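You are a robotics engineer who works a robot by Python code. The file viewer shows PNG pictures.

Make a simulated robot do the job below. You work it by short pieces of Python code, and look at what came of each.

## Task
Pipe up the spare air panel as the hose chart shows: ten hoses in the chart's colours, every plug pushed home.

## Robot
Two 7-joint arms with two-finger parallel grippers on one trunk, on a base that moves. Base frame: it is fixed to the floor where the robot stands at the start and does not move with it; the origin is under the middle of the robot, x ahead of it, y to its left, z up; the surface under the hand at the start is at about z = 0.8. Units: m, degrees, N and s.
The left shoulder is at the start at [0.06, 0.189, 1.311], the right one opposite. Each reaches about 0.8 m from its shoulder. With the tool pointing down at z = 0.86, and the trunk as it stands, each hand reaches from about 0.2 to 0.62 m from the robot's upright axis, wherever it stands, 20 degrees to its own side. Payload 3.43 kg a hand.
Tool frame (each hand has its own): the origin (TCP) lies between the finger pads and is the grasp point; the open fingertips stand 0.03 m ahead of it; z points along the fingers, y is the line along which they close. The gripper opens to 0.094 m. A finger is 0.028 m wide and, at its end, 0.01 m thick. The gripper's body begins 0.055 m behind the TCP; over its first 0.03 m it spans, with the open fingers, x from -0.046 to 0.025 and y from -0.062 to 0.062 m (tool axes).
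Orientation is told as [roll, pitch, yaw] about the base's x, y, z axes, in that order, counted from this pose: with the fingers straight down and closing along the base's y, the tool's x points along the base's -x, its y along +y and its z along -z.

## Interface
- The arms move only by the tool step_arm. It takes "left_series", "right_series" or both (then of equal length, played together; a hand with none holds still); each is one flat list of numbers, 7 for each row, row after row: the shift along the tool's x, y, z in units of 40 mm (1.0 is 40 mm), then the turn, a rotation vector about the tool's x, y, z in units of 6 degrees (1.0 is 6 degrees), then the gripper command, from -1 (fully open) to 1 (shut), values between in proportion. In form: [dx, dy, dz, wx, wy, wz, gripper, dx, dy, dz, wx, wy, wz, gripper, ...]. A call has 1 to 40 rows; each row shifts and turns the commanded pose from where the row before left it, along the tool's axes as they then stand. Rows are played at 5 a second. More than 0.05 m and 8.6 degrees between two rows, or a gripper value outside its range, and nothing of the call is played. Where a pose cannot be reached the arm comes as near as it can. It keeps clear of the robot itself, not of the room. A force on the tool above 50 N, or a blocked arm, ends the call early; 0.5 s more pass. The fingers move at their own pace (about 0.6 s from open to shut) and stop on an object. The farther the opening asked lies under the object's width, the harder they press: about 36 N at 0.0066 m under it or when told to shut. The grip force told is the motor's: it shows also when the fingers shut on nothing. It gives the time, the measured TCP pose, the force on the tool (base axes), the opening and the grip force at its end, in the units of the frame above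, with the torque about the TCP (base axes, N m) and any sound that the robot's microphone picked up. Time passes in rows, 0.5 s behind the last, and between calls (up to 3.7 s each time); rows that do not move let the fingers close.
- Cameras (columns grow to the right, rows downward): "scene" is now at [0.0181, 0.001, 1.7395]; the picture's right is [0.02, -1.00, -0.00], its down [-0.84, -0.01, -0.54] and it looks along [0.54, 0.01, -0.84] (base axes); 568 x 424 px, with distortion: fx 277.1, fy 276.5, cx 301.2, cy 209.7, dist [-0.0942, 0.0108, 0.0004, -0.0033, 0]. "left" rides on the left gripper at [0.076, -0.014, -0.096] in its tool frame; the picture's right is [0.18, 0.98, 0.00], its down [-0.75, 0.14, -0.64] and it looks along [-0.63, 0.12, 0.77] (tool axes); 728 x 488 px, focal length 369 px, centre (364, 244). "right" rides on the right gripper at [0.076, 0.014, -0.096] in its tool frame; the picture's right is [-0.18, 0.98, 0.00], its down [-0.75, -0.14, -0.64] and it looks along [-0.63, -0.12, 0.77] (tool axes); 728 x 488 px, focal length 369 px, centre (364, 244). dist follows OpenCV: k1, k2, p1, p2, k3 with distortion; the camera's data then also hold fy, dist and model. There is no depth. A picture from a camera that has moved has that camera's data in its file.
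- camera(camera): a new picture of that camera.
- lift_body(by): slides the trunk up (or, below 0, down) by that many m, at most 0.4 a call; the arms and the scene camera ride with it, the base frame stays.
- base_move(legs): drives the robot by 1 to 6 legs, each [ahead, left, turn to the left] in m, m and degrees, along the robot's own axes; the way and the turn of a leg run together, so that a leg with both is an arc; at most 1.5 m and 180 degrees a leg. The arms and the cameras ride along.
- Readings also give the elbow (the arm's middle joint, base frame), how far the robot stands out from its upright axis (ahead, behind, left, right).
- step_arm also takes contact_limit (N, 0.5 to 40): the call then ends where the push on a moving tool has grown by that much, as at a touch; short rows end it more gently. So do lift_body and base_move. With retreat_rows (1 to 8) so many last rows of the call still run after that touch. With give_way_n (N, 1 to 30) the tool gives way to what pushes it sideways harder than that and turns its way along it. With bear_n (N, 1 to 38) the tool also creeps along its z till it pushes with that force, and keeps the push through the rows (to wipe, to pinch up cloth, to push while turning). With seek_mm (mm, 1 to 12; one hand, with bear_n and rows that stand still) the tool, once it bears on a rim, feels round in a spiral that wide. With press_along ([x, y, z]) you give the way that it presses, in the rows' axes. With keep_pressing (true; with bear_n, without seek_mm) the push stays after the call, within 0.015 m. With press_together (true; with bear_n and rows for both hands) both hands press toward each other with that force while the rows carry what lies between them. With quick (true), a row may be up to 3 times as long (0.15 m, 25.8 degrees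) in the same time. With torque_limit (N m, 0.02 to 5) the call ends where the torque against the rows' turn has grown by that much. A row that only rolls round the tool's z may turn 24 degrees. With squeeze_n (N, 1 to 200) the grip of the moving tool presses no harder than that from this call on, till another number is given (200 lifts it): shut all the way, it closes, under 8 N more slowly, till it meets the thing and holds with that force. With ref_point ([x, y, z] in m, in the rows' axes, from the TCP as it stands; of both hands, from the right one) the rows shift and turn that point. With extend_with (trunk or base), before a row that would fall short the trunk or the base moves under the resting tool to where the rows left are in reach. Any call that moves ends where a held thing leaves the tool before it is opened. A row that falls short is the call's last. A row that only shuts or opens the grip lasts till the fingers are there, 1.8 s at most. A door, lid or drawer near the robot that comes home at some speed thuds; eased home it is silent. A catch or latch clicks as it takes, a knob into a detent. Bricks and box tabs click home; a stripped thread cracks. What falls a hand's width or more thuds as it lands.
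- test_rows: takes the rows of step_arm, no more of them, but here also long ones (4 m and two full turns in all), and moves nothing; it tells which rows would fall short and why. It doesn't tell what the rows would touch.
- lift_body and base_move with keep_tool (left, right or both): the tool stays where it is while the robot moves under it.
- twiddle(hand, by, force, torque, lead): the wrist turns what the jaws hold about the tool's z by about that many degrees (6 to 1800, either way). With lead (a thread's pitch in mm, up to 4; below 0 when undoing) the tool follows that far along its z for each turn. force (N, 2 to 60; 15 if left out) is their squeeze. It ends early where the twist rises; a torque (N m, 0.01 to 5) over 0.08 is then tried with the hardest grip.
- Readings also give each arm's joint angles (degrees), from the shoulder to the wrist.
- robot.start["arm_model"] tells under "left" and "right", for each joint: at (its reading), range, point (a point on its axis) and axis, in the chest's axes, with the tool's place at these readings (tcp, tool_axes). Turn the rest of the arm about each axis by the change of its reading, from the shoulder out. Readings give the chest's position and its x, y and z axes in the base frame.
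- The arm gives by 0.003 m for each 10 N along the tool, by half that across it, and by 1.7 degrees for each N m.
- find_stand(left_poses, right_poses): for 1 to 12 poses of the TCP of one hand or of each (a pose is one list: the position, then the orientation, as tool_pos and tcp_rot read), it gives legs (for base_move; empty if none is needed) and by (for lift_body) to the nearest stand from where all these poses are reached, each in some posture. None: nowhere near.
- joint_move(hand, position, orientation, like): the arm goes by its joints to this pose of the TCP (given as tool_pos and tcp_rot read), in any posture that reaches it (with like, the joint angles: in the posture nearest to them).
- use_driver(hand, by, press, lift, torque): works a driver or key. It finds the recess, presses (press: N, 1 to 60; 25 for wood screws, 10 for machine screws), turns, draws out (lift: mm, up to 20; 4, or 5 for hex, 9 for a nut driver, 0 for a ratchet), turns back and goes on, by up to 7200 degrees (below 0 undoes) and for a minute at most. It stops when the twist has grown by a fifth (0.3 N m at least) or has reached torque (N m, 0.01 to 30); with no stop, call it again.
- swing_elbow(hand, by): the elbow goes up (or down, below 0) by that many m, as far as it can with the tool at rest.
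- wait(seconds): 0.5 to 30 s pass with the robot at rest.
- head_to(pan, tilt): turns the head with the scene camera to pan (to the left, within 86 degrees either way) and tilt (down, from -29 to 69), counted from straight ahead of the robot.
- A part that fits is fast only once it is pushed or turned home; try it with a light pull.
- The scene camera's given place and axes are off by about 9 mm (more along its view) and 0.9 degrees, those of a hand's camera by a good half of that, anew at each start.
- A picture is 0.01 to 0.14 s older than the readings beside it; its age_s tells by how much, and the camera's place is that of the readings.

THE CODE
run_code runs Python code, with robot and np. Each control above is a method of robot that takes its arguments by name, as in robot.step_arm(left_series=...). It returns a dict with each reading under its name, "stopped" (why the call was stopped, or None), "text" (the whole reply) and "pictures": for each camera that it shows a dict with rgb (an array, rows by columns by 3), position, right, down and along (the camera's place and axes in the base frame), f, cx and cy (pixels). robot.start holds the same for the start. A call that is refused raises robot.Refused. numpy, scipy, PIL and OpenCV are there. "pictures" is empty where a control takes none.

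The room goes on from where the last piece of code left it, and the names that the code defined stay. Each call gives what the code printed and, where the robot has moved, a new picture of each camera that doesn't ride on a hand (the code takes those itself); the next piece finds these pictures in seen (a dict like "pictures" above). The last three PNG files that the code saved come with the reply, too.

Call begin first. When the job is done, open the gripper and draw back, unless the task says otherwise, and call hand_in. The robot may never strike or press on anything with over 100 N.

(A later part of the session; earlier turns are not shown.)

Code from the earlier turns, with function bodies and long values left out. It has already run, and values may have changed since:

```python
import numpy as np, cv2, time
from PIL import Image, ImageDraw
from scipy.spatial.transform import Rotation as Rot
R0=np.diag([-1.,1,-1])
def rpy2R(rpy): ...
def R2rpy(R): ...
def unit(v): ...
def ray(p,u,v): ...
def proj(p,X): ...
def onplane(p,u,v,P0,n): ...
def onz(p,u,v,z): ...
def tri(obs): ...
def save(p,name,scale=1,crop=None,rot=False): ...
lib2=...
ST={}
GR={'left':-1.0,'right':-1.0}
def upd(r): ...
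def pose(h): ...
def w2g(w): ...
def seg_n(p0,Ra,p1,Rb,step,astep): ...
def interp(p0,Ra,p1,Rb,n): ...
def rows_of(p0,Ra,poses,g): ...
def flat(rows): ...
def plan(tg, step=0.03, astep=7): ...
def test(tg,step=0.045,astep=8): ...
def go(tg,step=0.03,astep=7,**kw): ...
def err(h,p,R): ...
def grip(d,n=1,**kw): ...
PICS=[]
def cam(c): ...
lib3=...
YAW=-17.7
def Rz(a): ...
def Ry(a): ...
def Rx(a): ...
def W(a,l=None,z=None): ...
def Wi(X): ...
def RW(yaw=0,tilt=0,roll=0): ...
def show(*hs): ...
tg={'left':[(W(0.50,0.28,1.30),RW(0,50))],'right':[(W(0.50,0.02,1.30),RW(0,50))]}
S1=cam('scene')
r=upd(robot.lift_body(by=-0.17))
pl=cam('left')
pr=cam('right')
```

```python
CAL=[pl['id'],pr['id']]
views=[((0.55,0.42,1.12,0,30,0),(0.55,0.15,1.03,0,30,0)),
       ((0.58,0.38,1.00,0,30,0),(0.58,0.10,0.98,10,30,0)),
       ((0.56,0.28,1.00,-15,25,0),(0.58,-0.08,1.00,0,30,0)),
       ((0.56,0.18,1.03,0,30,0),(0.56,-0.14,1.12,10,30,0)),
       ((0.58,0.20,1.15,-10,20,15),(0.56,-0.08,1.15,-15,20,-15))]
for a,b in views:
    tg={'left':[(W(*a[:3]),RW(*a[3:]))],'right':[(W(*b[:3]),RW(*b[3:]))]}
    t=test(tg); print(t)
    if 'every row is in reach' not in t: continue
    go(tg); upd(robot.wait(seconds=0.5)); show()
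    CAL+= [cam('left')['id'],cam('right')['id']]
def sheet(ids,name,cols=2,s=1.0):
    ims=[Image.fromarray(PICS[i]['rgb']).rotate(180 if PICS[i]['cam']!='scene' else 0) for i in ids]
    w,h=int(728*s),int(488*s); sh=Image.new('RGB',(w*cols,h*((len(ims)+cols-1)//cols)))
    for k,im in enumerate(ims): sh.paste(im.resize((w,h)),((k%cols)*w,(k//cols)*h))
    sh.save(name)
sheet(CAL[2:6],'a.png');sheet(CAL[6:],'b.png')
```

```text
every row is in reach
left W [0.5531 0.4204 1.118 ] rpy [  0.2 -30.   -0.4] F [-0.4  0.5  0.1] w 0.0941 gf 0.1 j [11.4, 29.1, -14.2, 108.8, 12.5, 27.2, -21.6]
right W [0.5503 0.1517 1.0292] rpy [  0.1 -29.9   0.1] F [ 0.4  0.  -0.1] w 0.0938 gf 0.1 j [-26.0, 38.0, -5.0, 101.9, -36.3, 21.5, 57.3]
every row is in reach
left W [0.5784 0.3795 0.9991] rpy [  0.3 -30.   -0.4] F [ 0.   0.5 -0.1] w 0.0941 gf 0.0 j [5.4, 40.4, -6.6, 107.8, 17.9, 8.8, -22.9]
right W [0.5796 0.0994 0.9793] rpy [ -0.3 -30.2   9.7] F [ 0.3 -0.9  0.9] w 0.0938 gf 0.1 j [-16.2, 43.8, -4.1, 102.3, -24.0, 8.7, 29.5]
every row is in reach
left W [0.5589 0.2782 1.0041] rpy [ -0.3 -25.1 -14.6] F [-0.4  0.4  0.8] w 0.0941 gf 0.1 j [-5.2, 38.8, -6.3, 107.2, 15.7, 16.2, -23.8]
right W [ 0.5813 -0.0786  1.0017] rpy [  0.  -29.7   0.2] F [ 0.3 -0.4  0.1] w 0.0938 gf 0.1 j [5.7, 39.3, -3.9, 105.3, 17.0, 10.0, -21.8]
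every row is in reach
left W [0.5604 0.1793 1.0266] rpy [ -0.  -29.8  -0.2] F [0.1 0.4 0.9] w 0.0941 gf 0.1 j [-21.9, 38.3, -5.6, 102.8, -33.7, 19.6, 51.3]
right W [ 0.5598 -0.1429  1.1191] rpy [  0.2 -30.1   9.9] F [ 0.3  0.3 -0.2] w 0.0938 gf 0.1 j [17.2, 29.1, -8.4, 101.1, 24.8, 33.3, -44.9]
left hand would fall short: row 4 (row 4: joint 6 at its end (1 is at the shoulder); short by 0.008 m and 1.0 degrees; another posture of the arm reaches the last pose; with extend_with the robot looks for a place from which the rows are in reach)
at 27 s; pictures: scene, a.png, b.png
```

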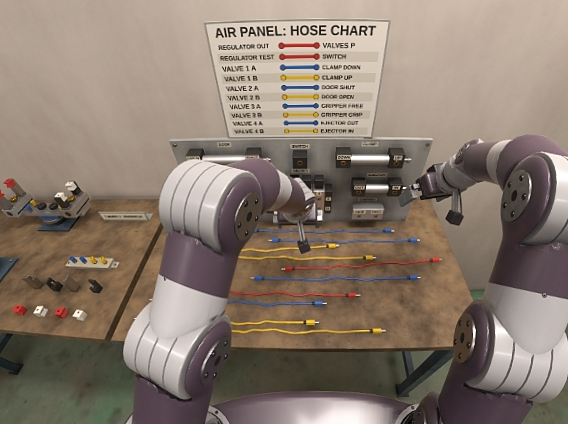

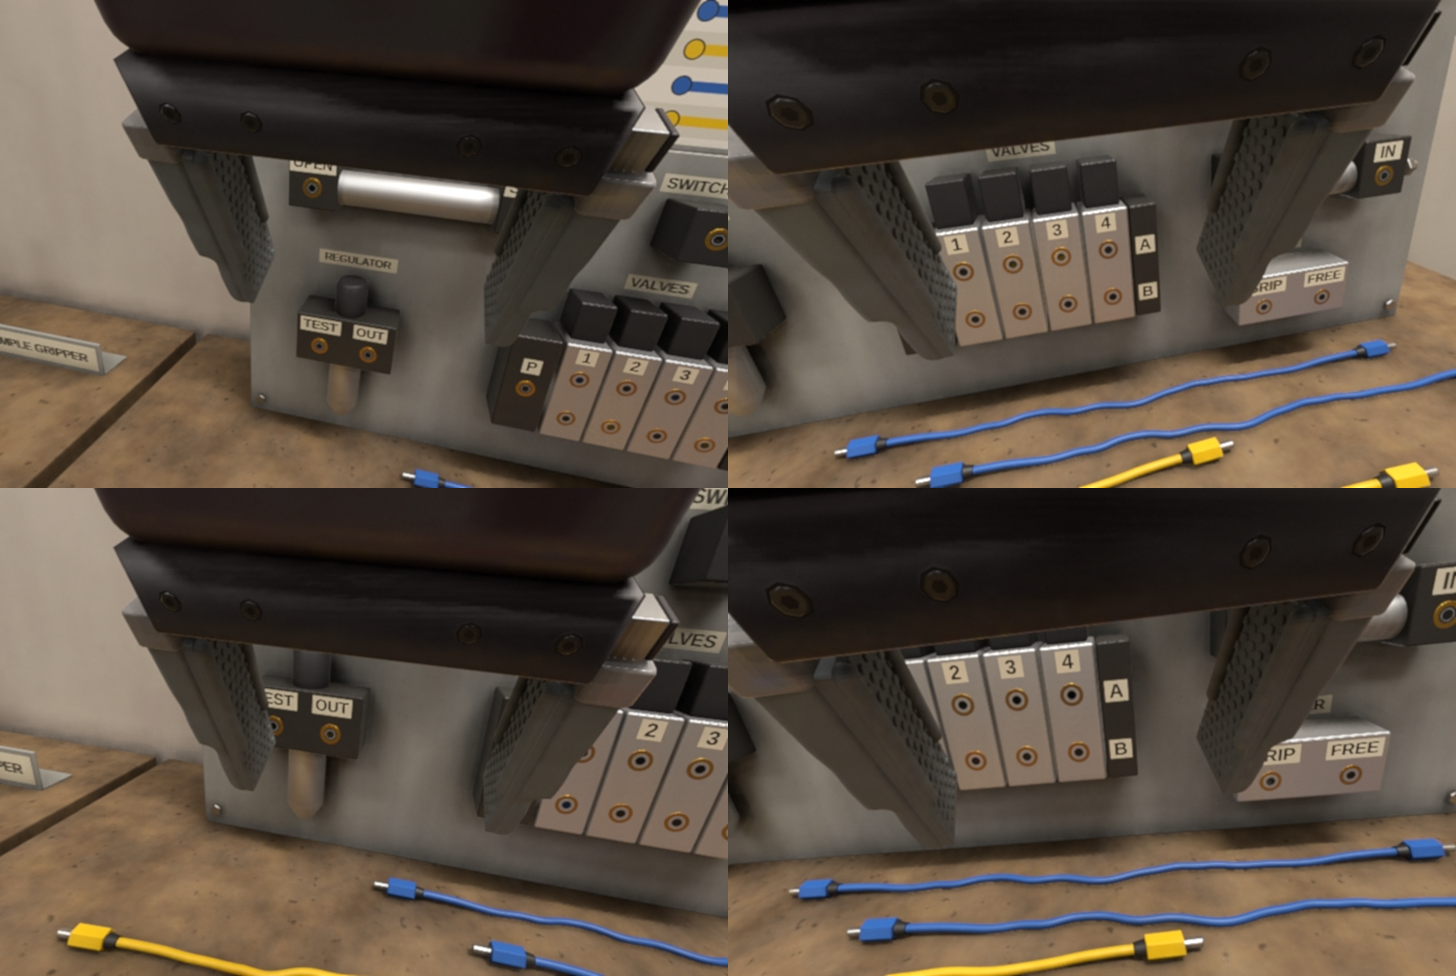

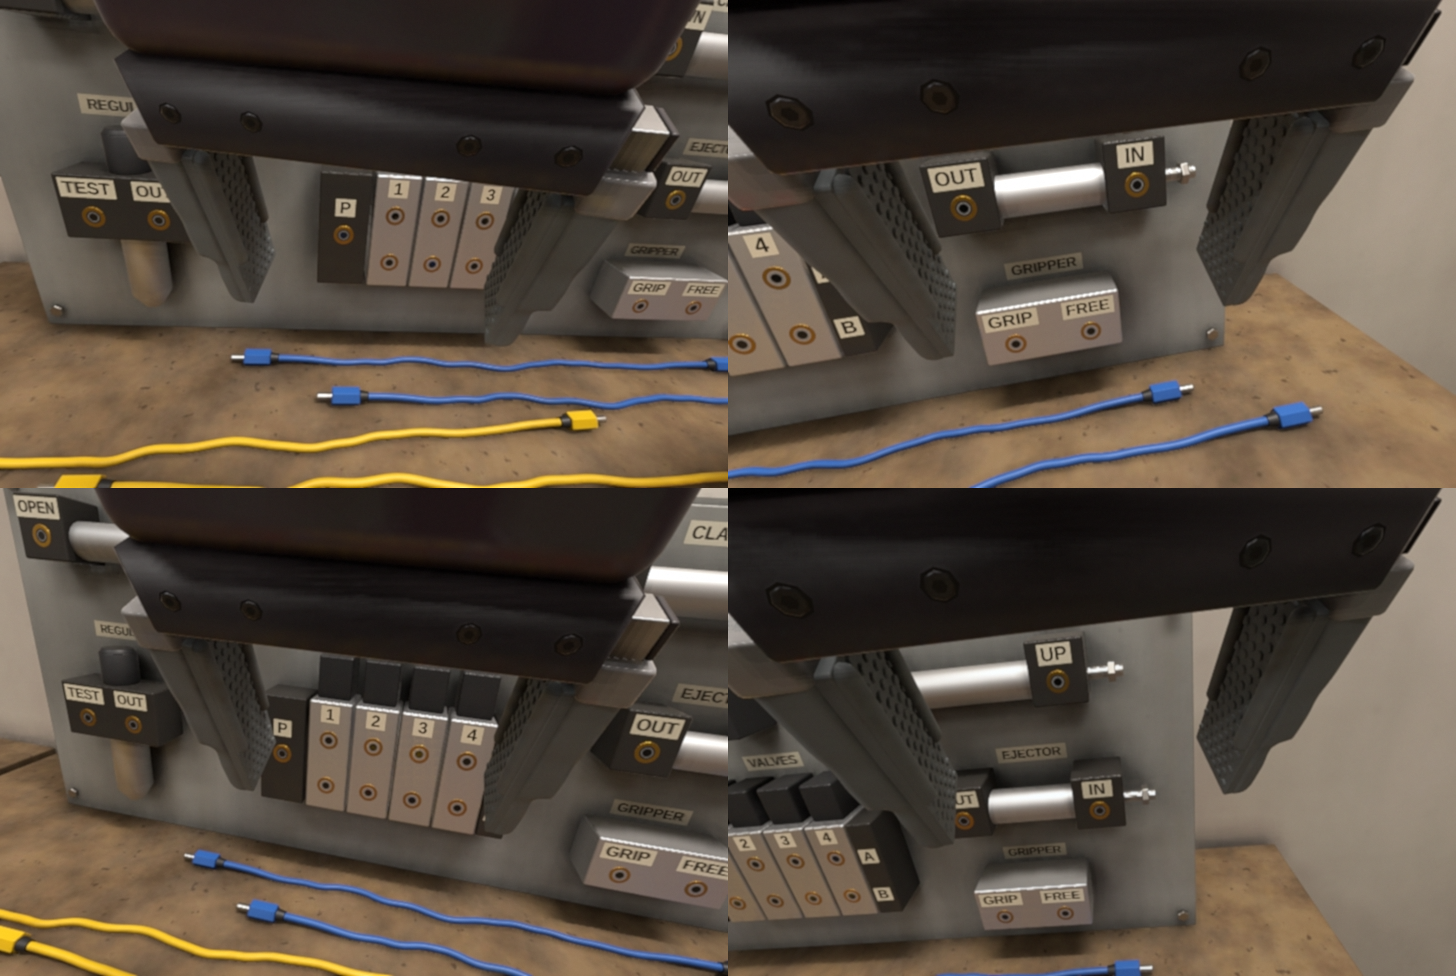

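```python
def ur(u,v,s=1.0): return 727-((u+0.5)/s-0.5),487-((v+0.5)/s-0.5)
man={
0:(1.6,dict(OPEN=(271,650),SHUT=(531,708),SW=(757,759))),
1:(1.6,dict(DOWN=(539,741),UP=(801,686))),
CAL[0]:(1.6,dict(TEST=(436,458),ROUT=(497,468),P=(692,509),A1=(756,496),B1=(744,549),A3=(871,516),B3=(855,569),A4=(931,526),B4=(912,580),DOWN=(1127,339),GRIP=(1113,664))),
CAL[1]:(1.6,dict(DOWN=(406,276),UP=(662,245),EOUT=(530,433),EIN=(698,408),GRIP=(569,566),FREE=(647,552),P=(104,567),A1=(161,531),B1=(184,586),A2=(225,521),B2=(245,576))),
CAL[2]:(1,dict(OPEN=(312,187),TEST=(319,345),ROUT=(368,354),P=(525,388),A1=(579,380),B1=(565,418),A2=(626,388),B2=(610,427),A3=(674,397),B3=(657,436),B4=(704,445),SW=(717,239))),
CAL[3]:(1,{k:(u-728,v) for k,(u,v) in dict(A1=(963,271),A2=(1012,264),A3=(1060,257),A4=(1108,249),B1=(975,319),B2=(1022,311),B3=(1067,304),B4=(1112,296),GRIP=(1264,307),FREE=(1322,296),EIN=(1384,175)).items()}),
CAL[4]:(1,{k:(u,v-488) for k,(u,v) in dict(ROUT=(330,733),A2=(644,760),A3=(700,768),B1=(566,804),B2=(620,813),B3=(676,822)).items()}),
CAL[5]:(1,{k:(u-728,v-488) for k,(u,v) in dict(A2=(962,704),A3=(1016,699),A4=(1071,694),B2=(975,760),B3=(1026,756),B4=(1079,751),GRIP=(1270,780),FREE=(1350,774)).items()}),
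CAL[6]:(1,dict(TEST=(93,216),P=(343,234),A1=(395,215),A2=(440,218),A3=(485,220),B1=(389,262),B2=(432,264),B3=(474,265),EOUT=(675,199),GRIP=(640,305),FREE=(692,307))),
CAL[7]:(1,{k:(u-728,v) for k,(u,v) in dict(EOUT=(963,208),EIN=(1136,184),GRIP=(1016,343),FREE=(1090,330),A4=(776,277),B4=(802,334)).items()}),
CAL[8]:(1,{k:(u,v-488) for k,(u,v) in dict(OPEN=(41,535),TEST=(87,717),ROUT=(133,724),P=(282,753),A1=(328,740),A2=(372,747),A3=(419,754),A4=(466,761),B1=(325,785),B2=(367,792),B3=(411,799),B4=(456,807),EOUT=(646,752),GRIP=(619,874),FREE=(696,888)).items()}),
CAL[9]:(1,{k:(u-728,v-488) for k,(u,v) in dict(UP=(1057,681),EIN=(1099,810),GRIP=(1005,916),FREE=(1065,913),A4=(836,858),B4=(852,896),A3=(795,861),B3=(812,898)).items()}),
}
man[CAL[0]][1]['SHUT']=(676,284)
OBS={}
for i,(s,d) in man.items():
    for k,(u,v) in d.items(): OBS[(i,k)]=ur(u,v,s)
names=sorted({k for _,k in OBS})
PORT={}
for k in names:
    X,res=tri([(PICS[i],*OBS[(i,kk)]) for (i,kk) in OBS if kk==k]); PORT[k]=X
    print(k,Wi(X),np.round(np.array(res)*1000,1))
for i in CAL[:6]:
    p=PICS[i]; C=np.array([p['right'],p['down'],p['along']]).T
    print(p['cam'],p['tR'].T@(p['position']-p['tp']),(p['tR'].T@C).T.round(4).tolist())
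```

```text
A1 [0.7286 0.2357 0.9549] [0.5 3.  3.1 3.7 3.2 5.5]
A2 [0.7292 0.1974 0.9549] [1.4 2.3 2.2 1.8 3.8 4.  4.9]
A3 [0.7292 0.158  0.9545] [1.2 2.4 2.3 4.  3.9 3.6 4.7 2.6]
A4 [0.7247 0.1176 0.9573] [3.3 2.5 2.4 1.3 1.9 1.5]
B1 [0.7309 0.236  0.9091] [1.1 3.5 2.2 2.6 2.7 3.5 5. ]
B2 [0.7305 0.1971 0.9094] [2.1 1.5 0.9 2.9 3.  3.8 4.3]
B3 [0.7292 0.1577 0.9099] [0.7 1.7 1.1 4.  2.1 2.8 3.7 3. ]
B4 [0.7278 0.1178 0.9109] [1.8 3.2 2.4 2.8 2.4 1.8 2.6]
DOWN [0.7292 0.0485 1.0982] [2.6 3.6 5. ]
EIN [ 0.7175 -0.1329  0.9918] [1.1 2.3 1.7 1.4]
EOUT [ 0.73   -0.0115  0.9831] [3.1 4.  4.1 1.4]
FREE [ 0.7271 -0.0905  0.8721] [1.7 6.8 5.5 6.6 1.7 5.  2.3]
GRIP [ 0.7281 -0.0293  0.8713] [3.6 1.4 5.9 5.3 3.7 1.5 3.1 1.8]
OPEN [0.7488 0.494  1.0945] [1.9 1.3 0.8]
P [0.7305 0.2768 0.9344] [0.2 5.3 3.3 2.5 5.3]
ROUT [0.7447 0.4277 0.9344] [1.1 0.7 1.  0.7]
SHUT [0.7496 0.3135 1.0916] [1. 1.]
SW [0.7413 0.1732 1.0946] [0.3 0.3]
TEST [0.7462 0.4783 0.9331] [0.9 0.5 0.8 1.1]
UP [ 0.7137 -0.1123  1.106 ] [1.1 1.3 1.1]
left [ 0.0772 -0.0132 -0.0968] [[0.1844, 0.9828, 0.0015], [-0.7516, 0.142, -0.6443], [-0.6334, 0.1176, 0.7649]]
right [ 0.0762  0.0157 -0.0968] [[-0.1839, 0.9829, -0.0003], [-0.7546, -0.1414, -0.6407], [-0.6299, -0.1177, 0.7677]]
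left [ 0.0753 -0.0163 -0.0986] [[0.1841, 0.9829, -0.0017], [-0.7546, 0.1401, -0.6412], [-0.63, 0.1193, 0.7674]]
right [ 0.0751  0.0145 -0.0975] [[-0.1828, 0.9831, -0.0003], [-0.7547, -0.1405, -0.6409], [-0.6301, -0.1169, 0.7677]]
left [ 0.0756 -0.0132 -0.0974] [[0.1825, 0.9831, 0.0006], [-0.7535, 0.1402, -0.6424], [-0.6317, 0.1169, 0.7664]]
right [ 0.0746  0.0147 -0.0971] [[-0.184, 0.9829, 0.0001], [-0.7539, -0.141, -0.6417], [-0.6307, -0.1182, 0.767]]
at 27 s; pictures: none, as the robot has not moved
```

```python
from scipy.optimize import least_squares, minimize
from scipy import ndimage as ndi
def projN(p,X):
    d=np.asarray(X,float)-p['position']
    z=d@p['along']
    return np.stack([p['cx']+p['f']*(d@p['right'])/z,p['cy']+p['f']*(d@p['down'])/z],-1)
def rect(p,X0,e1,e2,half=0.012,res=0.0002):
    g=np.arange(-half,half+1e-9,res); A,B=np.meshgrid(g,g)
    uv=projN(p,X0+A[...,None]*e1+B[...,None]*e2).astype(np.float32)
    return cv2.remap(p['rgb'],uv[...,0],uv[...,1],cv2.INTER_CUBIC),g
def ringcentre(p,uv,a_plane,rmax=0.0085):
    n=W(1,0,0); X0=onplane(p,uv[0],uv[1],W(a_plane,0,0),n); e1=W(0,-1,0); e2=np.array([0,0,-1.])
    img=p['rgb'].astype(np.float32)
    rr=np.linspace(0.0005,rmax,17); th=np.linspace(0,2*np.pi,32,endpoint=False)
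    ox=rr[:,None]*np.cos(th); oy=rr[:,None]*np.sin(th)
    def cost(c):
        X=X0+(c[0]/1000+ox)[...,None]*e1+(c[1]/1000+oy)[...,None]*e2
        q=projN(p,X)
        s=np.stack([ndi.map_coordinates(img[...,k],[q[...,1],q[...,0]],order=1) for k in range(3)],-1)
        s=np.concatenate([s.mean(-1,keepdims=True),2*(s[...,:1]-s[...,2:])],-1)
        return s.var(1).sum()/s.reshape(-1,2).var(0).sum()/17
    r=minimize(cost,[0,0],method='Nelder-Mead',options=dict(xatol=0.01,fatol=1e-5,initial_simplex=[[0,0],[0.7,0],[0,0.7]]))
    X=X0+r.x[0]/1000*e1+r.x[1]/1000*e2
    return projN(p,X),X,r.fun,r.x
OB2={};tiles=[]
for (i,k),uv in OBS.items():
    q,X,c,x=ringcentre(PICS[i],uv,0.73); OB2[(i,k)]=q
    t,g=rect(PICS[i],X,W(0,-1,0),np.array([0,0,-1.])); t=t.copy(); cv2.drawMarker(t,(60,60),(0,255,0),cv2.MARKER_CROSS,8,1)
    cv2.putText(t,'%d%s %.2f'%(i,k,c),(0,12),0,0.4,(255,255,0),1); tiles.append(t)
n=len(tiles);cols=12
sh=np.zeros((121*((n+cols-1)//cols),121*cols,3),np.uint8)
for j,t in enumerate(tiles): sh[(j//cols)*121:(j//cols)*121+121,(j%cols)*121:(j%cols)*121+121]=t
save(sh,'a.png')
```

```text
at 27 s; pictures: a.png
```

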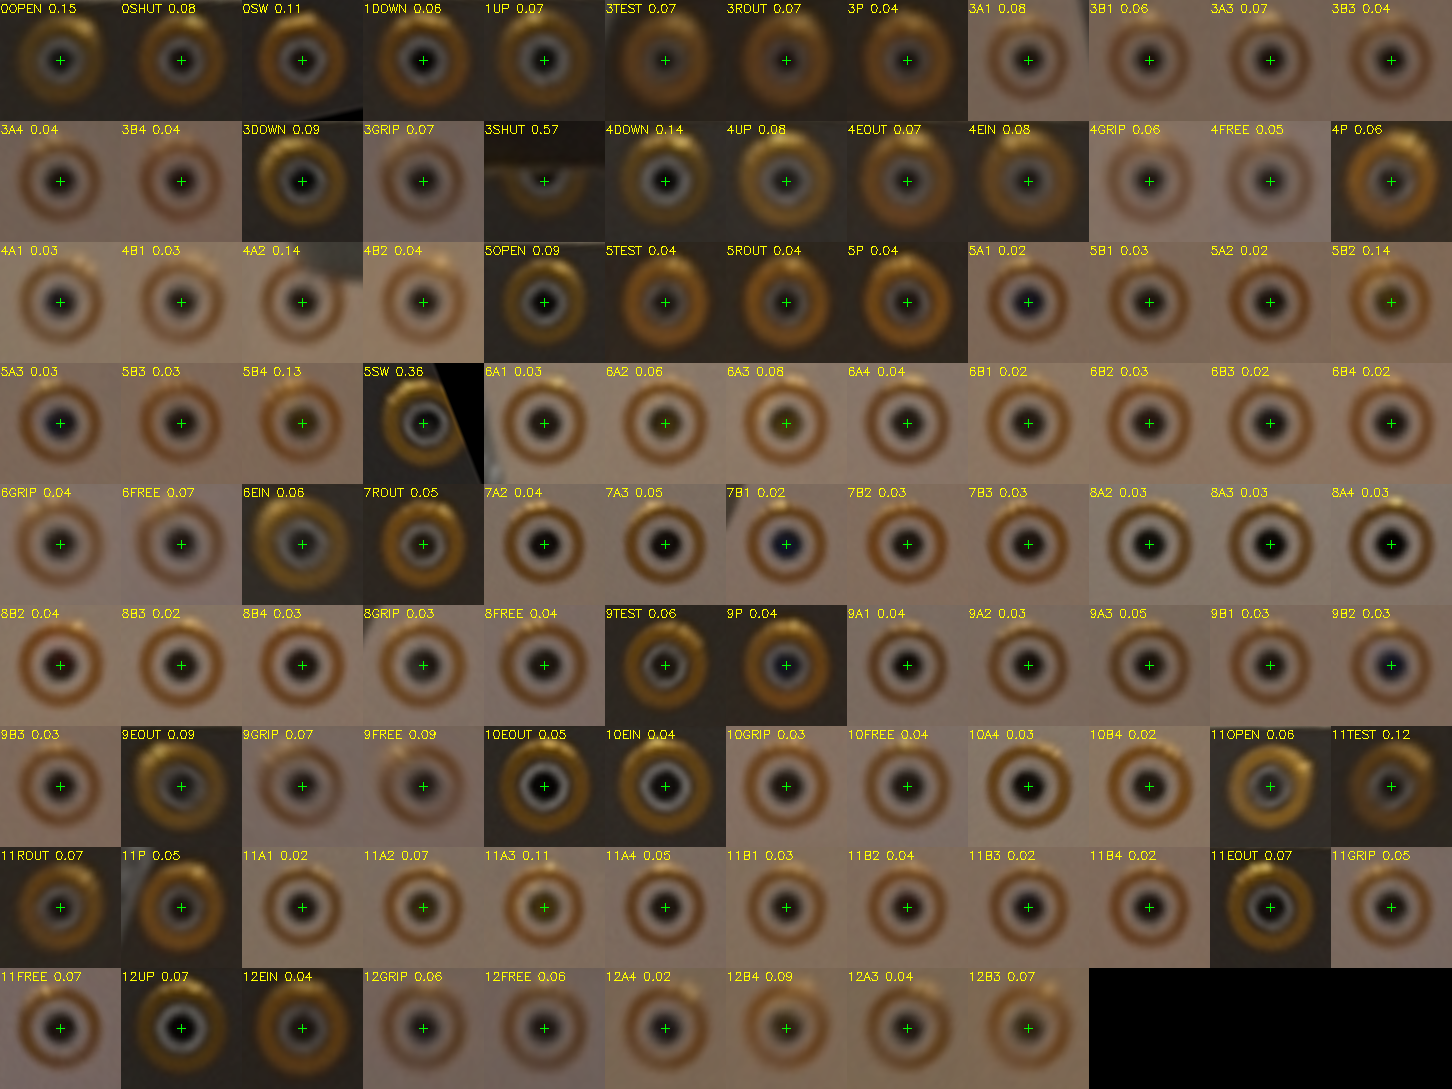

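```python
for k in [(3,'SHUT'),(5,'SW')]: OB2.pop(k,None)
NOM={}
for h in ('left','right'):
    ps=[p for p in PICS if p['cam']==h]
    t=np.mean([p['tR'].T@(p['position']-p['tp']) for p in ps],0)
    Rm=Rot.from_matrix([p['tR'].T@np.array([p['right'],p['down'],p['along']]).T for p in ps]).mean().as_matrix()
    NOM[h]=(t,Rm); print(h,t,Rm.T)
def campose(p,he,mode,dp=np.zeros(6)):
    t,Rm=NOM[p['cam']]
    if mode=='cam':
        C=np.array([p['right'],p['down'],p['along']]).T; C=Rot.from_matrix(C).as_matrix(); o=p['position']
    else:
        C=p['tR']@Rm; o=p['tp']+p['tR']@t
    o=o+C@he[:3]/1000+dp[:3]/1000; C=Rot.from_rotvec(np.radians(dp[3:])).as_matrix()@C@Rot.from_rotvec(np.radians(he[3:6])).as_matrix()
    return dict(position=o,right=C[:,0],down=C[:,1],along=C[:,2],f=p['f']*(1+he[6]/100),cx=p['cx']-0.5,cy=p['cy']-0.5,rgb=p['rgb'])
def BA(OB,mode,sp=0.5,sr=0.08,sf=0.01):
    ids=sorted({i for i,_ in OB}); nm=sorted({k for _,k in OB})
    def unpack(x):
        he={'left':x[:7],'right':x[7:14]}; P=x[14:14+3*len(nm)].reshape(-1,3)/1000; D=x[14+3*len(nm):].reshape(-1,6); return he,P,D
    by={i:[(nm.index(k),OB[(ii,k)]) for (ii,k) in OB if ii==i] for i in ids}
    def f(x):
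        he,P,D=unpack(x); out=[]
        for j,i in enumerate(ids):
            c=campose(PICS[i],he[PICS[i]['cam']],mode,D[j])
            out.append((projN(c,P[[a for a,_ in by[i]]])-np.array([b for _,b in by[i]])).ravel()/0.15)
        out.append((D/np.array([sp]*3+[sr]*3)).ravel())
        for h in he: out.append(he[h]/np.array([6,6,6,.7,.7,.7,sf]))
        return np.concatenate(out)
    x0=np.concatenate([np.zeros(14),np.array([PORT[k] for k in nm]).ravel()*1000,np.zeros(6*len(ids))])
    r=least_squares(f,x0); he,P,D=unpack(r.x); cov=np.linalg.inv(r.jac.T@r.jac); sd=np.sqrt(np.diag(cov))
    n=2*len(OB); print(mode,'cost',r.cost,'px rms',np.sqrt(np.mean(r.fun[:n]**2))*0.15,'D rms',np.sqrt((D**2).mean(0)))
    for h in he: print(h,he[h].round(2))
    print('sd',sd[:14].round(2))
    return he,dict(zip(nm,P)),dict(zip(ids,D))
for mode in ('cam','tcp'):
    he,P,D=BA(OB2,mode)
    for k in P: print(k,Wi(P[k]))
he,P,D=BA(OB2,'cam',sf=2)
```

```text
left [ 0.076  -0.0143 -0.0973] [[ 0.1847  0.9828 -0.0007]
 [-0.7538  0.1412 -0.6418]
 [-0.6306  0.1191  0.7669]]
right [ 0.0755  0.0149 -0.0964] [[-0.1839  0.9829 -0.0003]
 [-0.7538 -0.1412 -0.6417]
 [-0.6308 -0.1178  0.7669]]
cam cost 20.39147014602183 px rms 0.042646988460767685 D rms [0.2031 0.2175 0.247  0.0389 0.0303 0.0331]
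left [  7.31  -0.71 -10.54  -0.9    0.09  -0.19   0.  ]
right [ 1.85 -0.82 10.1   0.1   0.37  0.62  0.  ]
sd [1.86 2.12 1.51 0.16 0.11 0.08 0.01 1.75 2.2  1.49 0.15 0.11 0.08 0.01]
A1 [0.7325 0.2408 0.9562]
A2 [0.7321 0.2008 0.9562]
A3 [0.7316 0.1608 0.9561]
A4 [0.7311 0.1208 0.9561]
B1 [0.7328 0.2408 0.9112]
B2 [0.7322 0.2008 0.9112]
B3 [0.7317 0.1608 0.9111]
B4 [0.7312 0.1208 0.9111]
DOWN [0.7296 0.0508 1.1012]
EIN [ 0.7278 -0.1293  0.986 ]
EOUT [ 0.7291 -0.0092  0.9861]
FREE [ 0.7286 -0.0842  0.873 ]
GRIP [ 0.7294 -0.0242  0.873 ]
OPEN [0.7355 0.5005 1.1015]
P [0.7333 0.2838 0.9363]
ROUT [0.7351 0.4357 0.9414]
SHUT [ 3.7415  0.7122 -0.5307]
SW [-8.6293  2.5208  6.2097]
TEST [0.7358 0.4857 0.9414]
UP [ 0.7276 -0.1092  1.1011]
tcp cost 26.118946077412485 px rms 0.044969102185468665 D rms [0.2998 0.356  0.2699 0.0227 0.0442 0.055 ]
left [  6.32  -2.36 -12.03  -0.81   0.01  -0.33  -0.  ]
right [-0.11 -1.83  8.29  0.08  0.29  0.5  -0.  ]
sd [1.86 2.12 1.52 0.16 0.11 0.08 0.01 1.75 2.2  1.49 0.15 0.11 0.08 0.01]
A1 [0.7307 0.2387 0.9548]
A2 [0.7302 0.1986 0.9549]
A3 [0.7297 0.1586 0.955 ]
A4 [0.7291 0.1186 0.9551]
B1 [0.7309 0.2385 0.9098]
B2 [0.7303 0.1985 0.9099]
B3 [0.7298 0.1585 0.91  ]
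B4 [0.7292 0.1184 0.91  ]
DOWN [0.7282 0.049  1.1003]
EIN [ 0.7255 -0.1315  0.9858]
EOUT [ 0.727  -0.0114  0.9855]
FREE [ 0.7264 -0.0868  0.8725]
GRIP [ 0.7272 -0.0267  0.8724]
OPEN [0.7342 0.4992 1.0993]
P [0.7315 0.2816 0.9348]
ROUT [0.7337 0.4337 0.9393]
SHUT [ 8.7168  1.3305 -3.2536]
SW [-0.4794  0.4861  1.762 ]
TEST [0.7345 0.4838 0.9391]
UP [ 0.7254 -0.1112  1.1008]
cam cost 19.947319243844 px rms 0.04251647784218183 D rms [0.1766 0.2122 0.2609 0.0371 0.0297 0.0337]
left [  7.14  -0.78 -11.37  -0.87   0.09  -0.19   0.2 ]
right [ 1.87 -0.74  8.8   0.15  0.36  0.62  0.37]
sd [1.87 2.14 2.17 0.16 0.11 0.09 0.38 1.76 2.2  2.07 0.17 0.11 0.08 0.46]
at 27 s; pictures: none, as the robot has not moved
```

```python
HE,Pt,D=BA({k:v for k,v in OB2.items() if k[1] not in('SW','SHUT')},'cam')
PORT.update(Pt)
def cc(p): return campose(p,HE[p['cam']],'cam')
SUR=[]
views=[((0.44,0.40,1.00,0,0,0),(0.44,-0.08,1.00,0,0,0)),
       ((0.32,0.42,0.98,0,0,0),(0.32,0.02,0.98,0,0,0))]
for a,b in views:
    tg={'left':[(W(*a[:3]),RW(*a[3:]))],'right':[(W(*b[:3]),RW(*b[3:]))]}
    t=test(tg); print(t)
    if 'every row is in reach' not in t: continue
    go(tg); upd(robot.wait(seconds=0.5)); show()
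    SUR+= [cam('left')['id'],cam('right')['id']]
sheet(SUR,'a.png')
```

```text
cam cost 20.39147011794877 px rms 0.043067160342647175 D rms [0.2031 0.2175 0.247  0.0389 0.0303 0.0331]
left [  7.31  -0.71 -10.54  -0.9    0.09  -0.19   0.  ]
right [ 1.85 -0.82 10.1   0.1   0.37  0.62  0.  ]
sd [1.86 2.12 1.51 0.16 0.11 0.08 0.01 1.75 2.2  1.49 0.15 0.11 0.08 0.01]
every row is in reach
left W [0.44   0.4018 1.0006] rpy [ 0.1  0.1 -0.1] F [-0.6  0.2 -0.9] w 0.0941 gf 0.1 j [9.1, 31.2, -3.3, 113.3, -0.1, 38.9, -9.0]
right W [ 0.4401 -0.0808  1.0028] rpy [ 0.1 -0.2  0.2] F [-1.   0.2 -1.1] w 0.0938 gf 0.0 j [6.6, 29.3, -0.9, 113.0, 0.2, 38.3, -6.6]
every row is in reach
left W [0.3216 0.4197 0.981 ] rpy [-0.1 -0.1  0.3] F [-0.5 -1.1  0.3] w 0.0941 gf 0.1 j [17.1, 16.9, 4.3, 136.0, 0.4, 22.6, -17.2]
right W [0.3184 0.0208 0.9749] rpy [-0.2  0.1  0. ] F [ 0.3  0.4 -0.1] w 0.0938 gf 0.0 j [-12.9, 15.4, 7.5, 136.1, -0.5, 21.1, 13.4]
at 33 s; pictures: scene, a.png
```

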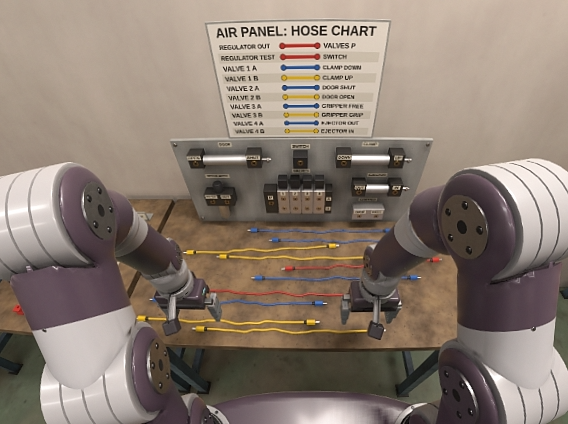

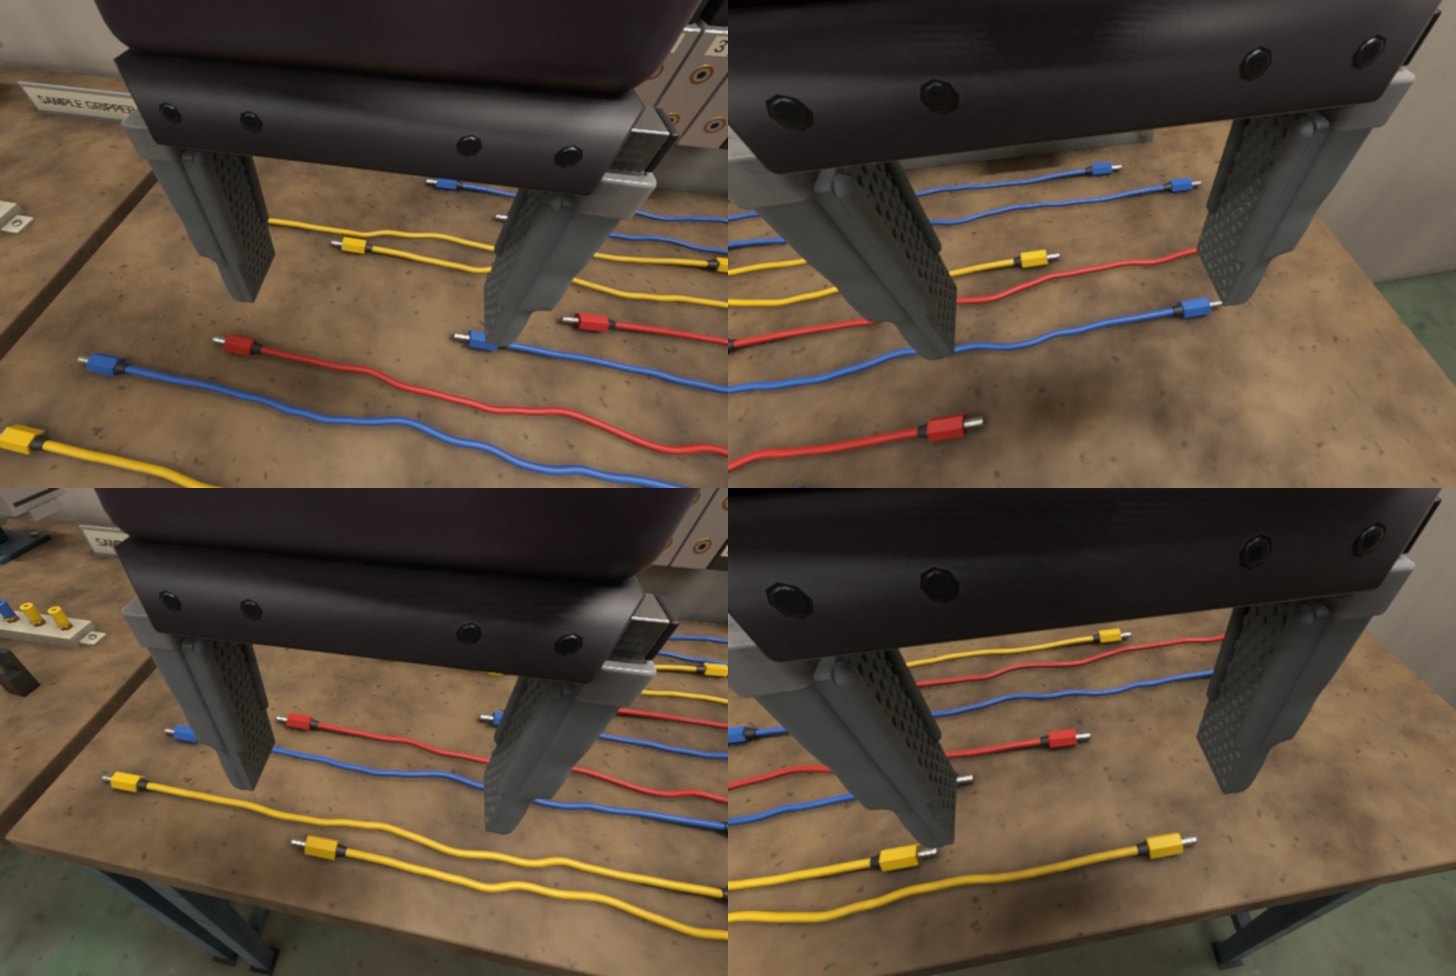

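```python
def T(*obs):
    X,r=tri([(cc(PICS[i]),*ur(u,v)) for i,u,v in obs]); return Wi(X),np.round(np.array(r)*1000,1)
print(SUR,CAL)
print('red R body',T((SUR[1],947-728,427),(SUR[3],1062-728,739-488)))
print('red L body',T((SUR[0],239,345),(SUR[2],299,721-488)))
print('yel R body',T((SUR[1],1033-728,259),(SUR[3],1110-728,636-488)))
print('yel L body',T((SUR[0],18,439),(SUR[2],125,781-488)))
print('blue far R',T((SUR[1],1102-728,169),(CAL[7],1165-728,392),(CAL[3],1376-728,348)))
print('blue far L',T((SUR[0],447,184),(CAL[6],257,356),(CAL[3],863-728,447),(CAL[4],402,889-488)))
def ortho(p,z,a0=0.28,a1=0.80,l0=-0.35,l1=0.68,res=0.0007):
    aa=np.arange(a1,a0,-res); ll=np.arange(l1,l0,-res); L,A=np.meshgrid(ll,aa)
    X=np.stack([A,L,np.full_like(A,z)],-1)@Rz(YAW).T
    uv=projN(p,X).astype(np.float32); zz=(X-p['position'])@p['along']; uv[zz<0.01]=-10
    return cv2.remap(p['rgb'],uv[...,0],uv[...,1],cv2.INTER_LINEAR)
```

```text
[13, 14, 15, 16] [3, 4, 5, 6, 7, 8, 9, 10, 11, 12]
red R body (array([0.4566, 0.0252, 0.8058]), array([0.1, 0.1]))
red L body (array([0.4708, 0.5215, 0.8131]), array([0.2, 0.2]))
yel R body (array([ 0.591 , -0.0484,  0.8108]), array([0.2, 0.2]))
yel L body (array([0.3734, 0.651 , 0.8106]), array([0.5, 0.5]))
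blue far R (array([ 0.7124, -0.1398,  0.811 ]), array([1.8, 1. , 1.3]))
blue far L (array([0.7199, 0.358 , 0.8104]), array([2. , 1. , 0.4, 0.7]))
at 33 s; pictures: none, as the robot has not moved
```

```python
def Z(i,u,v,z=0.809,s=1): return Wi(onz(cc(PICS[i]),*ur(u,v,s),z))
H={}
H[1]=('blue',Z(CAL[6],257,356),Z(CAL[7],1165-728,392))
H[2]=('blue',Z(CAL[6],345,396),Z(CAL[7],1294-728,414))
H[3]=('yellow',Z(CAL[4],88,937-488),Z(CAL[5],1165-728,944-488))
H[4]=('yellow',Z(SUR[0],354,245),Z(SUR[1],1033-728,259))
H[5]=('red',Z(SUR[0],593,322),Z(CAL[1],1022,728,s=1.6))
H[6]=('blue',Z(SUR[0],483,341),Z(SUR[1],1196-728,307))
H[7]=('red',Z(SUR[0],239,345),Z(SUR[1],947-728,427))
H[8]=('blue',Z(SUR[0],104,364),Z(SUR[3],942-728,784-488))
H[9]=('yellow',Z(SUR[2],125,781-488),Z(SUR[3],898-728,857-488))
H[10]=('yellow',Z(SUR[2],321,848-488),Z(SUR[3],1163-728,846-488))
for k,(c,a,b) in H.items(): print(k,c,a,b,np.linalg.norm(a-b).round(4))
o=ortho(cc(PICS[SUR[3]]),0.809,0.30,0.50,-0.15,0.25,0.0003); save(o,'a.png')
o=ortho(cc(PICS[SUR[2]]),0.809,0.30,0.50,0.3,0.7,0.0003); save(o,'b.png')
```

```text
1 blue [0.7225 0.3592 0.809 ] [ 0.7151 -0.1397  0.809 ] 0.499
2 blue [0.6737 0.2764 0.809 ] [ 0.6685 -0.2245  0.809 ] 0.5008
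3 yellow [0.6193 0.5736 0.809 ] [0.648  0.0734 0.809 ] 0.5011
4 yellow [0.601  0.4492 0.809 ] [ 0.5927 -0.048   0.809 ] 0.4974
5 red [0.5524 0.2206 0.809 ] [ 0.5807 -0.2746  0.809 ] 0.496
6 blue [0.5153 0.3176 0.809 ] [ 0.5128 -0.1816  0.809 ] 0.4992
7 red [0.4723 0.5231 0.809 ] [0.4555 0.0241 0.809 ] 0.4993
8 blue [0.4356 0.6261 0.809 ] [0.4267 0.1267 0.809 ] 0.4995
9 yellow [0.3743 0.653  0.809 ] [0.3711 0.153  0.809 ] 0.5
10 yellow [0.3485 0.4652 0.809 ] [ 0.3434 -0.0319  0.809 ] 0.4971
at 33 s; pictures: a.png, b.png
```

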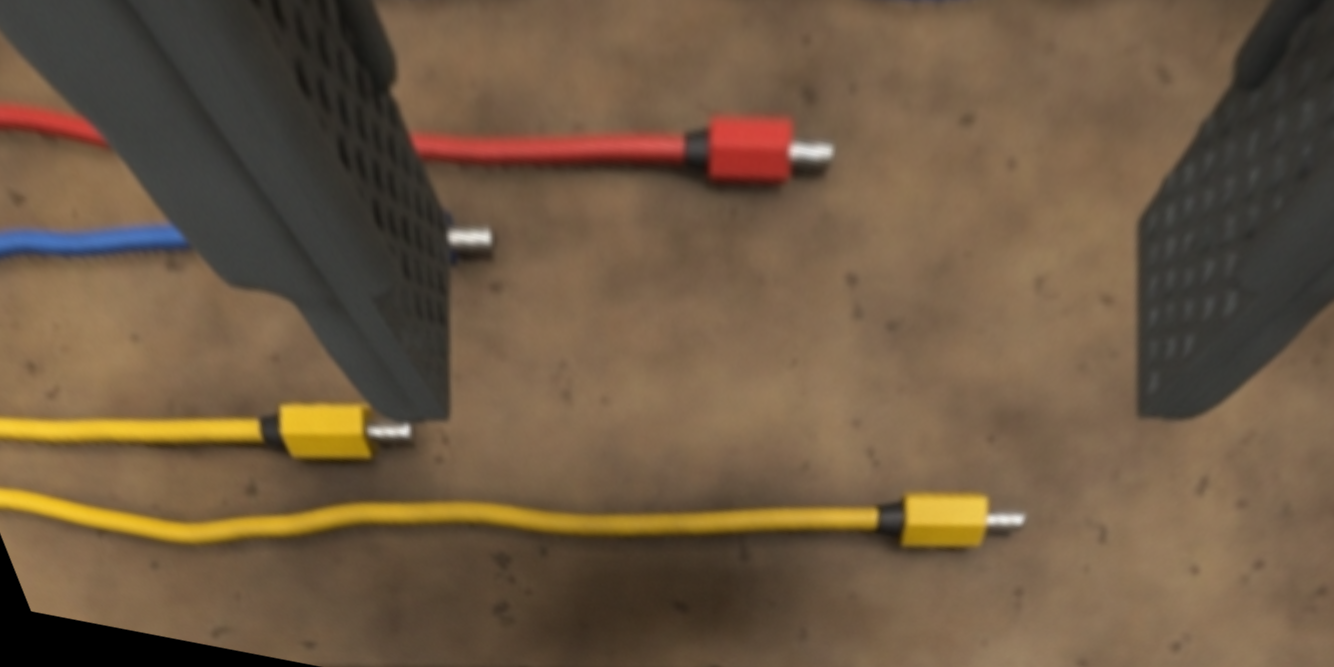

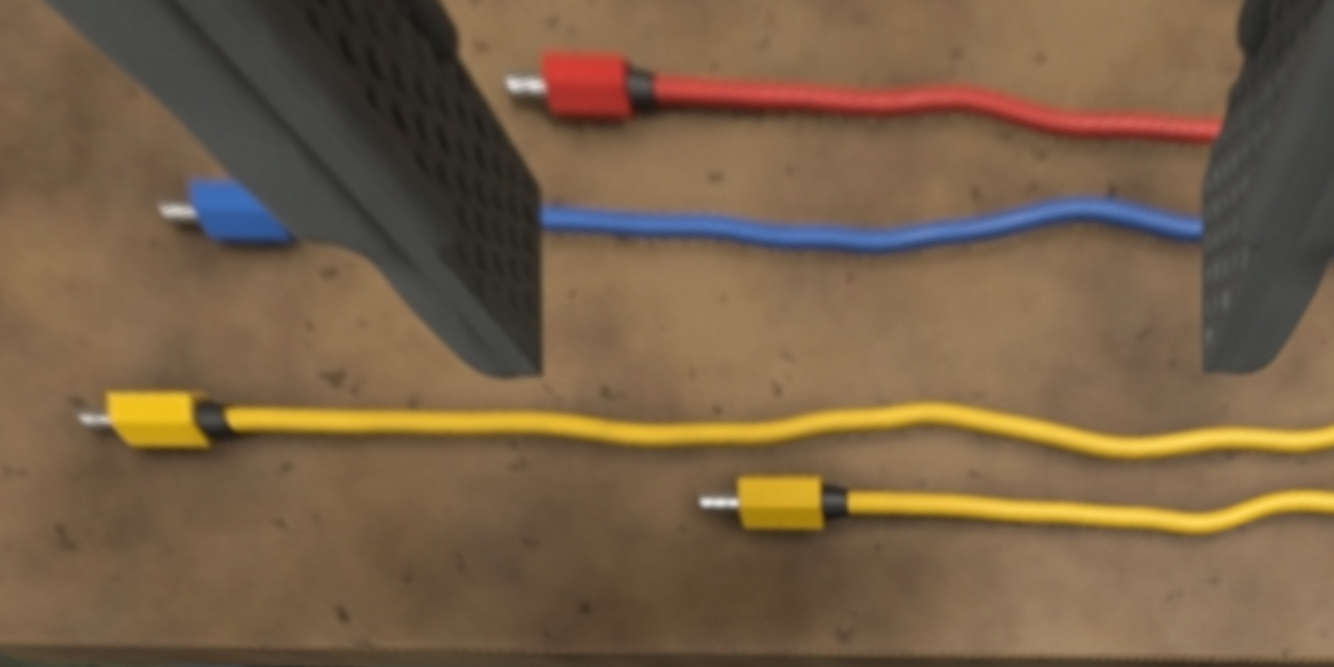

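```python
lib4=r'''
AM=robot.start['arm_model']
def rod(k,t):
    K=np.array([[0,-k[2],k[1]],[k[2],0,-k[0]],[-k[1],k[0],0]]); return np.eye(3)+np.sin(t)*K+(1-np.cos(t))*K@K
AMn={h:dict(at=np.array(AM[h]['at']),pt=np.array(AM[h]['point']),ax=np.array([unit(a) for a in AM[h]['axis']]),tcp=np.array(AM[h]['tcp']),R=Rot.from_matrix(np.array(AM[h]['tool_axes']).T).as_matrix(),rg=np.array(AM[h]['range'])) for h in ('left','right')}
def fk(h,q,full=False):
    m=AMn[h]; R=np.eye(3); t=np.zeros(3); P=[];A=[]
    for i in range(7):
        P.append(R@m['pt'][i]+t); A.append(R@m['ax'][i])
        Ri=rod(m['ax'][i],np.radians(q[i]-m['at'][i])); t=t+R@(m['pt'][i]-Ri@m['pt'][i]); R=R@Ri
    if full: return R@m['tcp']+t,R@m['R'],np.array(P),np.array(A)
    return R@m['tcp']+t,R@m['R']
def ik(h,p,R,q0=None,margin=4):
    m=AMn[h]; lo=m['rg'][:,0]+margin; hi=m['rg'][:,1]-margin; best=None
    for qs in ([q0] if q0 is not None else [])+[[0,30,0,110,0,30,0],[0,30,0,110,60,30,-60],[0,30,0,110,-60,30,60]]:
        q=np.clip(np.array(qs,float),lo,hi)
        for it in range(80):
            a,b,P,A=fk(h,q,True); e=np.concatenate([p-a,0.3*Rot.from_matrix(R@b.T).as_rotvec()])
            if np.linalg.norm(e)<2e-4: break
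            J=np.vstack([np.cross(A,a-P).T,0.3*A.T]); free=np.ones(7)
            for _ in range(3):
                Jf=J*free; dq=np.degrees(Jf.T@np.linalg.solve(Jf@Jf.T+1e-4*np.eye(6),e))
                bad=((q<=lo)&(dq<0))|((q>=hi)&(dq>0))
                if not bad.any(): break
                free[bad]=0
            q=np.clip(q+dq*min(1,15/max(1e-9,abs(dq).max())),lo,hi)
        n=np.linalg.norm(e)
        if best is None or n<best[1]: best=(q,n)
        if n<5e-4: break
    return best
def ikW(h,pW,R,ba,bl,cz,q0=None):
    # pW in work coords, R in base frame; robot at (ba,bl) facing the panel, chest height cz
    return ik(h,np.array(pW)-np.array([ba,bl,cz]),Rz(-YAW)@R,q0)
'''
open('lib4.py','w').write(lib4); exec(lib4)
for h in ('left','right'):
    a,b=fk(h,ST[h+'_joint angles']); Cx=np.array(ST['chest axes']).T
    print(np.array(ST['chest position'])+Cx@a-pose(h)[0])
print(Wi(ST['chest position']))
for ba in (0,0.05,0.10):
  for cz in (1.05,1.13,1.20):
    s=''
    for k,(c,a,b) in H.items():
        e1=ikW('left',a+[0,-0.016,0.026],RW(90,30),ba,0.15,cz)[1]; e2=ikW('right',b+[0,0.016,0.026],RW(-90,30),ba,0.15,cz)[1]
        s+=' %d:%s%s'%(k,'L' if e1<1e-3 else '-','R' if e2<1e-3 else '-')
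    s+=' | '
    for k in ('GRIP','FREE','B1','B4','A1','EIN','TEST','OPEN','UP','DOWN'):
        X=Wi(PORT[k])+[-0.029,0,0.028]
        e1=ikW('left',X,RW(0,30),ba,0.15,cz)[1]; e2=ikW('right',X,RW(0,30),ba,0.15,cz)[1]
        s+=' %s:%s%s'%(k,'L' if e1<1e-3 else '-','R' if e2<1e-3 else '-')
    print(ba,cz,s)
```

```text
[-0.0002  0.0001  0.0013]
[ 0.0005 -0.0002  0.0018]
[0.0015 0.1504 1.1356]
0 1.05  1:-- 2:-- 3:-- 4:-- 5:LR 6:LR 7:LR 8:LR 9:LR 10:LR |  GRIP:-R FREE:-R B1:L- B4:-R A1:L- EIN:-R TEST:L- OPEN:-- UP:-- DOWN:--
0 1.13  1:-- 2:-- 3:L- 4:LR 5:LR 6:LR 7:LR 8:LR 9:LR 10:LR |  GRIP:-R FREE:-R B1:L- B4:LR A1:L- EIN:-R TEST:L- OPEN:-- UP:-- DOWN:--
0 1.2  1:-- 2:-- 3:-- 4:LR 5:LR 6:LR 7:LR 8:LR 9:LR 10:LR |  GRIP:-R FREE:-R B1:L- B4:LR A1:L- EIN:-R TEST:L- OPEN:L- UP:-R DOWN:-R
0.05 1.05  1:-- 2:-- 3:L- 4:LR 5:LR 6:LR 7:LR 8:LR 9:LR 10:LR |  GRIP:-R FREE:-R B1:LR B4:LR A1:L- EIN:-R TEST:L- OPEN:-- UP:-- DOWN:--
0.05 1.13  1:-- 2:-R 3:L- 4:LR 5:LR 6:LR 7:LR 8:LR 9:LR 10:LR |  GRIP:-R FREE:-R B1:LR B4:LR A1:LR EIN:-R TEST:L- OPEN:L- UP:-R DOWN:-R
0.05 1.2  1:-- 2:-R 3:L- 4:LR 5:LR 6:LR 7:LR 8:LR 9:LR 10:LR |  GRIP:-R FREE:-R B1:LR B4:LR A1:LR EIN:-R TEST:L- OPEN:L- UP:-R DOWN:-R
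0.1 1.05  1:-- 2:LR 3:LR 4:LR 5:LR 6:LR 7:LR 8:LR 9:LR 10:LR |  GRIP:LR FREE:-R B1:LR B4:LR A1:LR EIN:-R TEST:L- OPEN:-- UP:-R DOWN:-R
0.1 1.13  1:LR 2:LR 3:LR 4:LR 5:LR 6:LR 7:LR 8:LR 9:LR 10:LR |  GRIP:LR FREE:-R B1:LR B4:LR A1:LR EIN:-R TEST:L- OPEN:L- UP:-R DOWN:-R
0.1 1.2  1:-R 2:LR 3:LR 4:LR 5:LR 6:LR 7:LR 8:LR 9:LR 10:LR |  GRIP:LR FREE:-R B1:LR B4:LR A1:LR EIN:-R TEST:L- OPEN:L- UP:-R DOWN:LR
at 33 s; pictures: none, as the robot has not moved
```

```python
tg={'left':[(W(0.32,0.42,1.0),RW(-100,0))],'right':[(W(0.30,0.02,1.0),RW(0,-22))]}
print(test(tg)); go(tg); show()
a=cam('left');b=cam('right'); sheet([a['id'],b['id']],'a.png')
```

```text
every row is in reach
left W [0.3177 0.4204 0.9992] rpy [   0.     0.1 -100.2] F [1.2 0.3 0.4] w 0.0941 gf 0.2 j [17.3, 12.9, 5.1, 135.4, -0.2, 26.5, -117.5]
right W [0.3021 0.0211 1.0028] rpy [ 0.2 22.1 -0.3] F [0.9 0.3 0.6] w 0.0938 gf 0.0 j [-10.2, 22.2, 3.0, 125.3, 5.4, 51.2, 6.4]
at 36 s; pictures: scene, a.png
```

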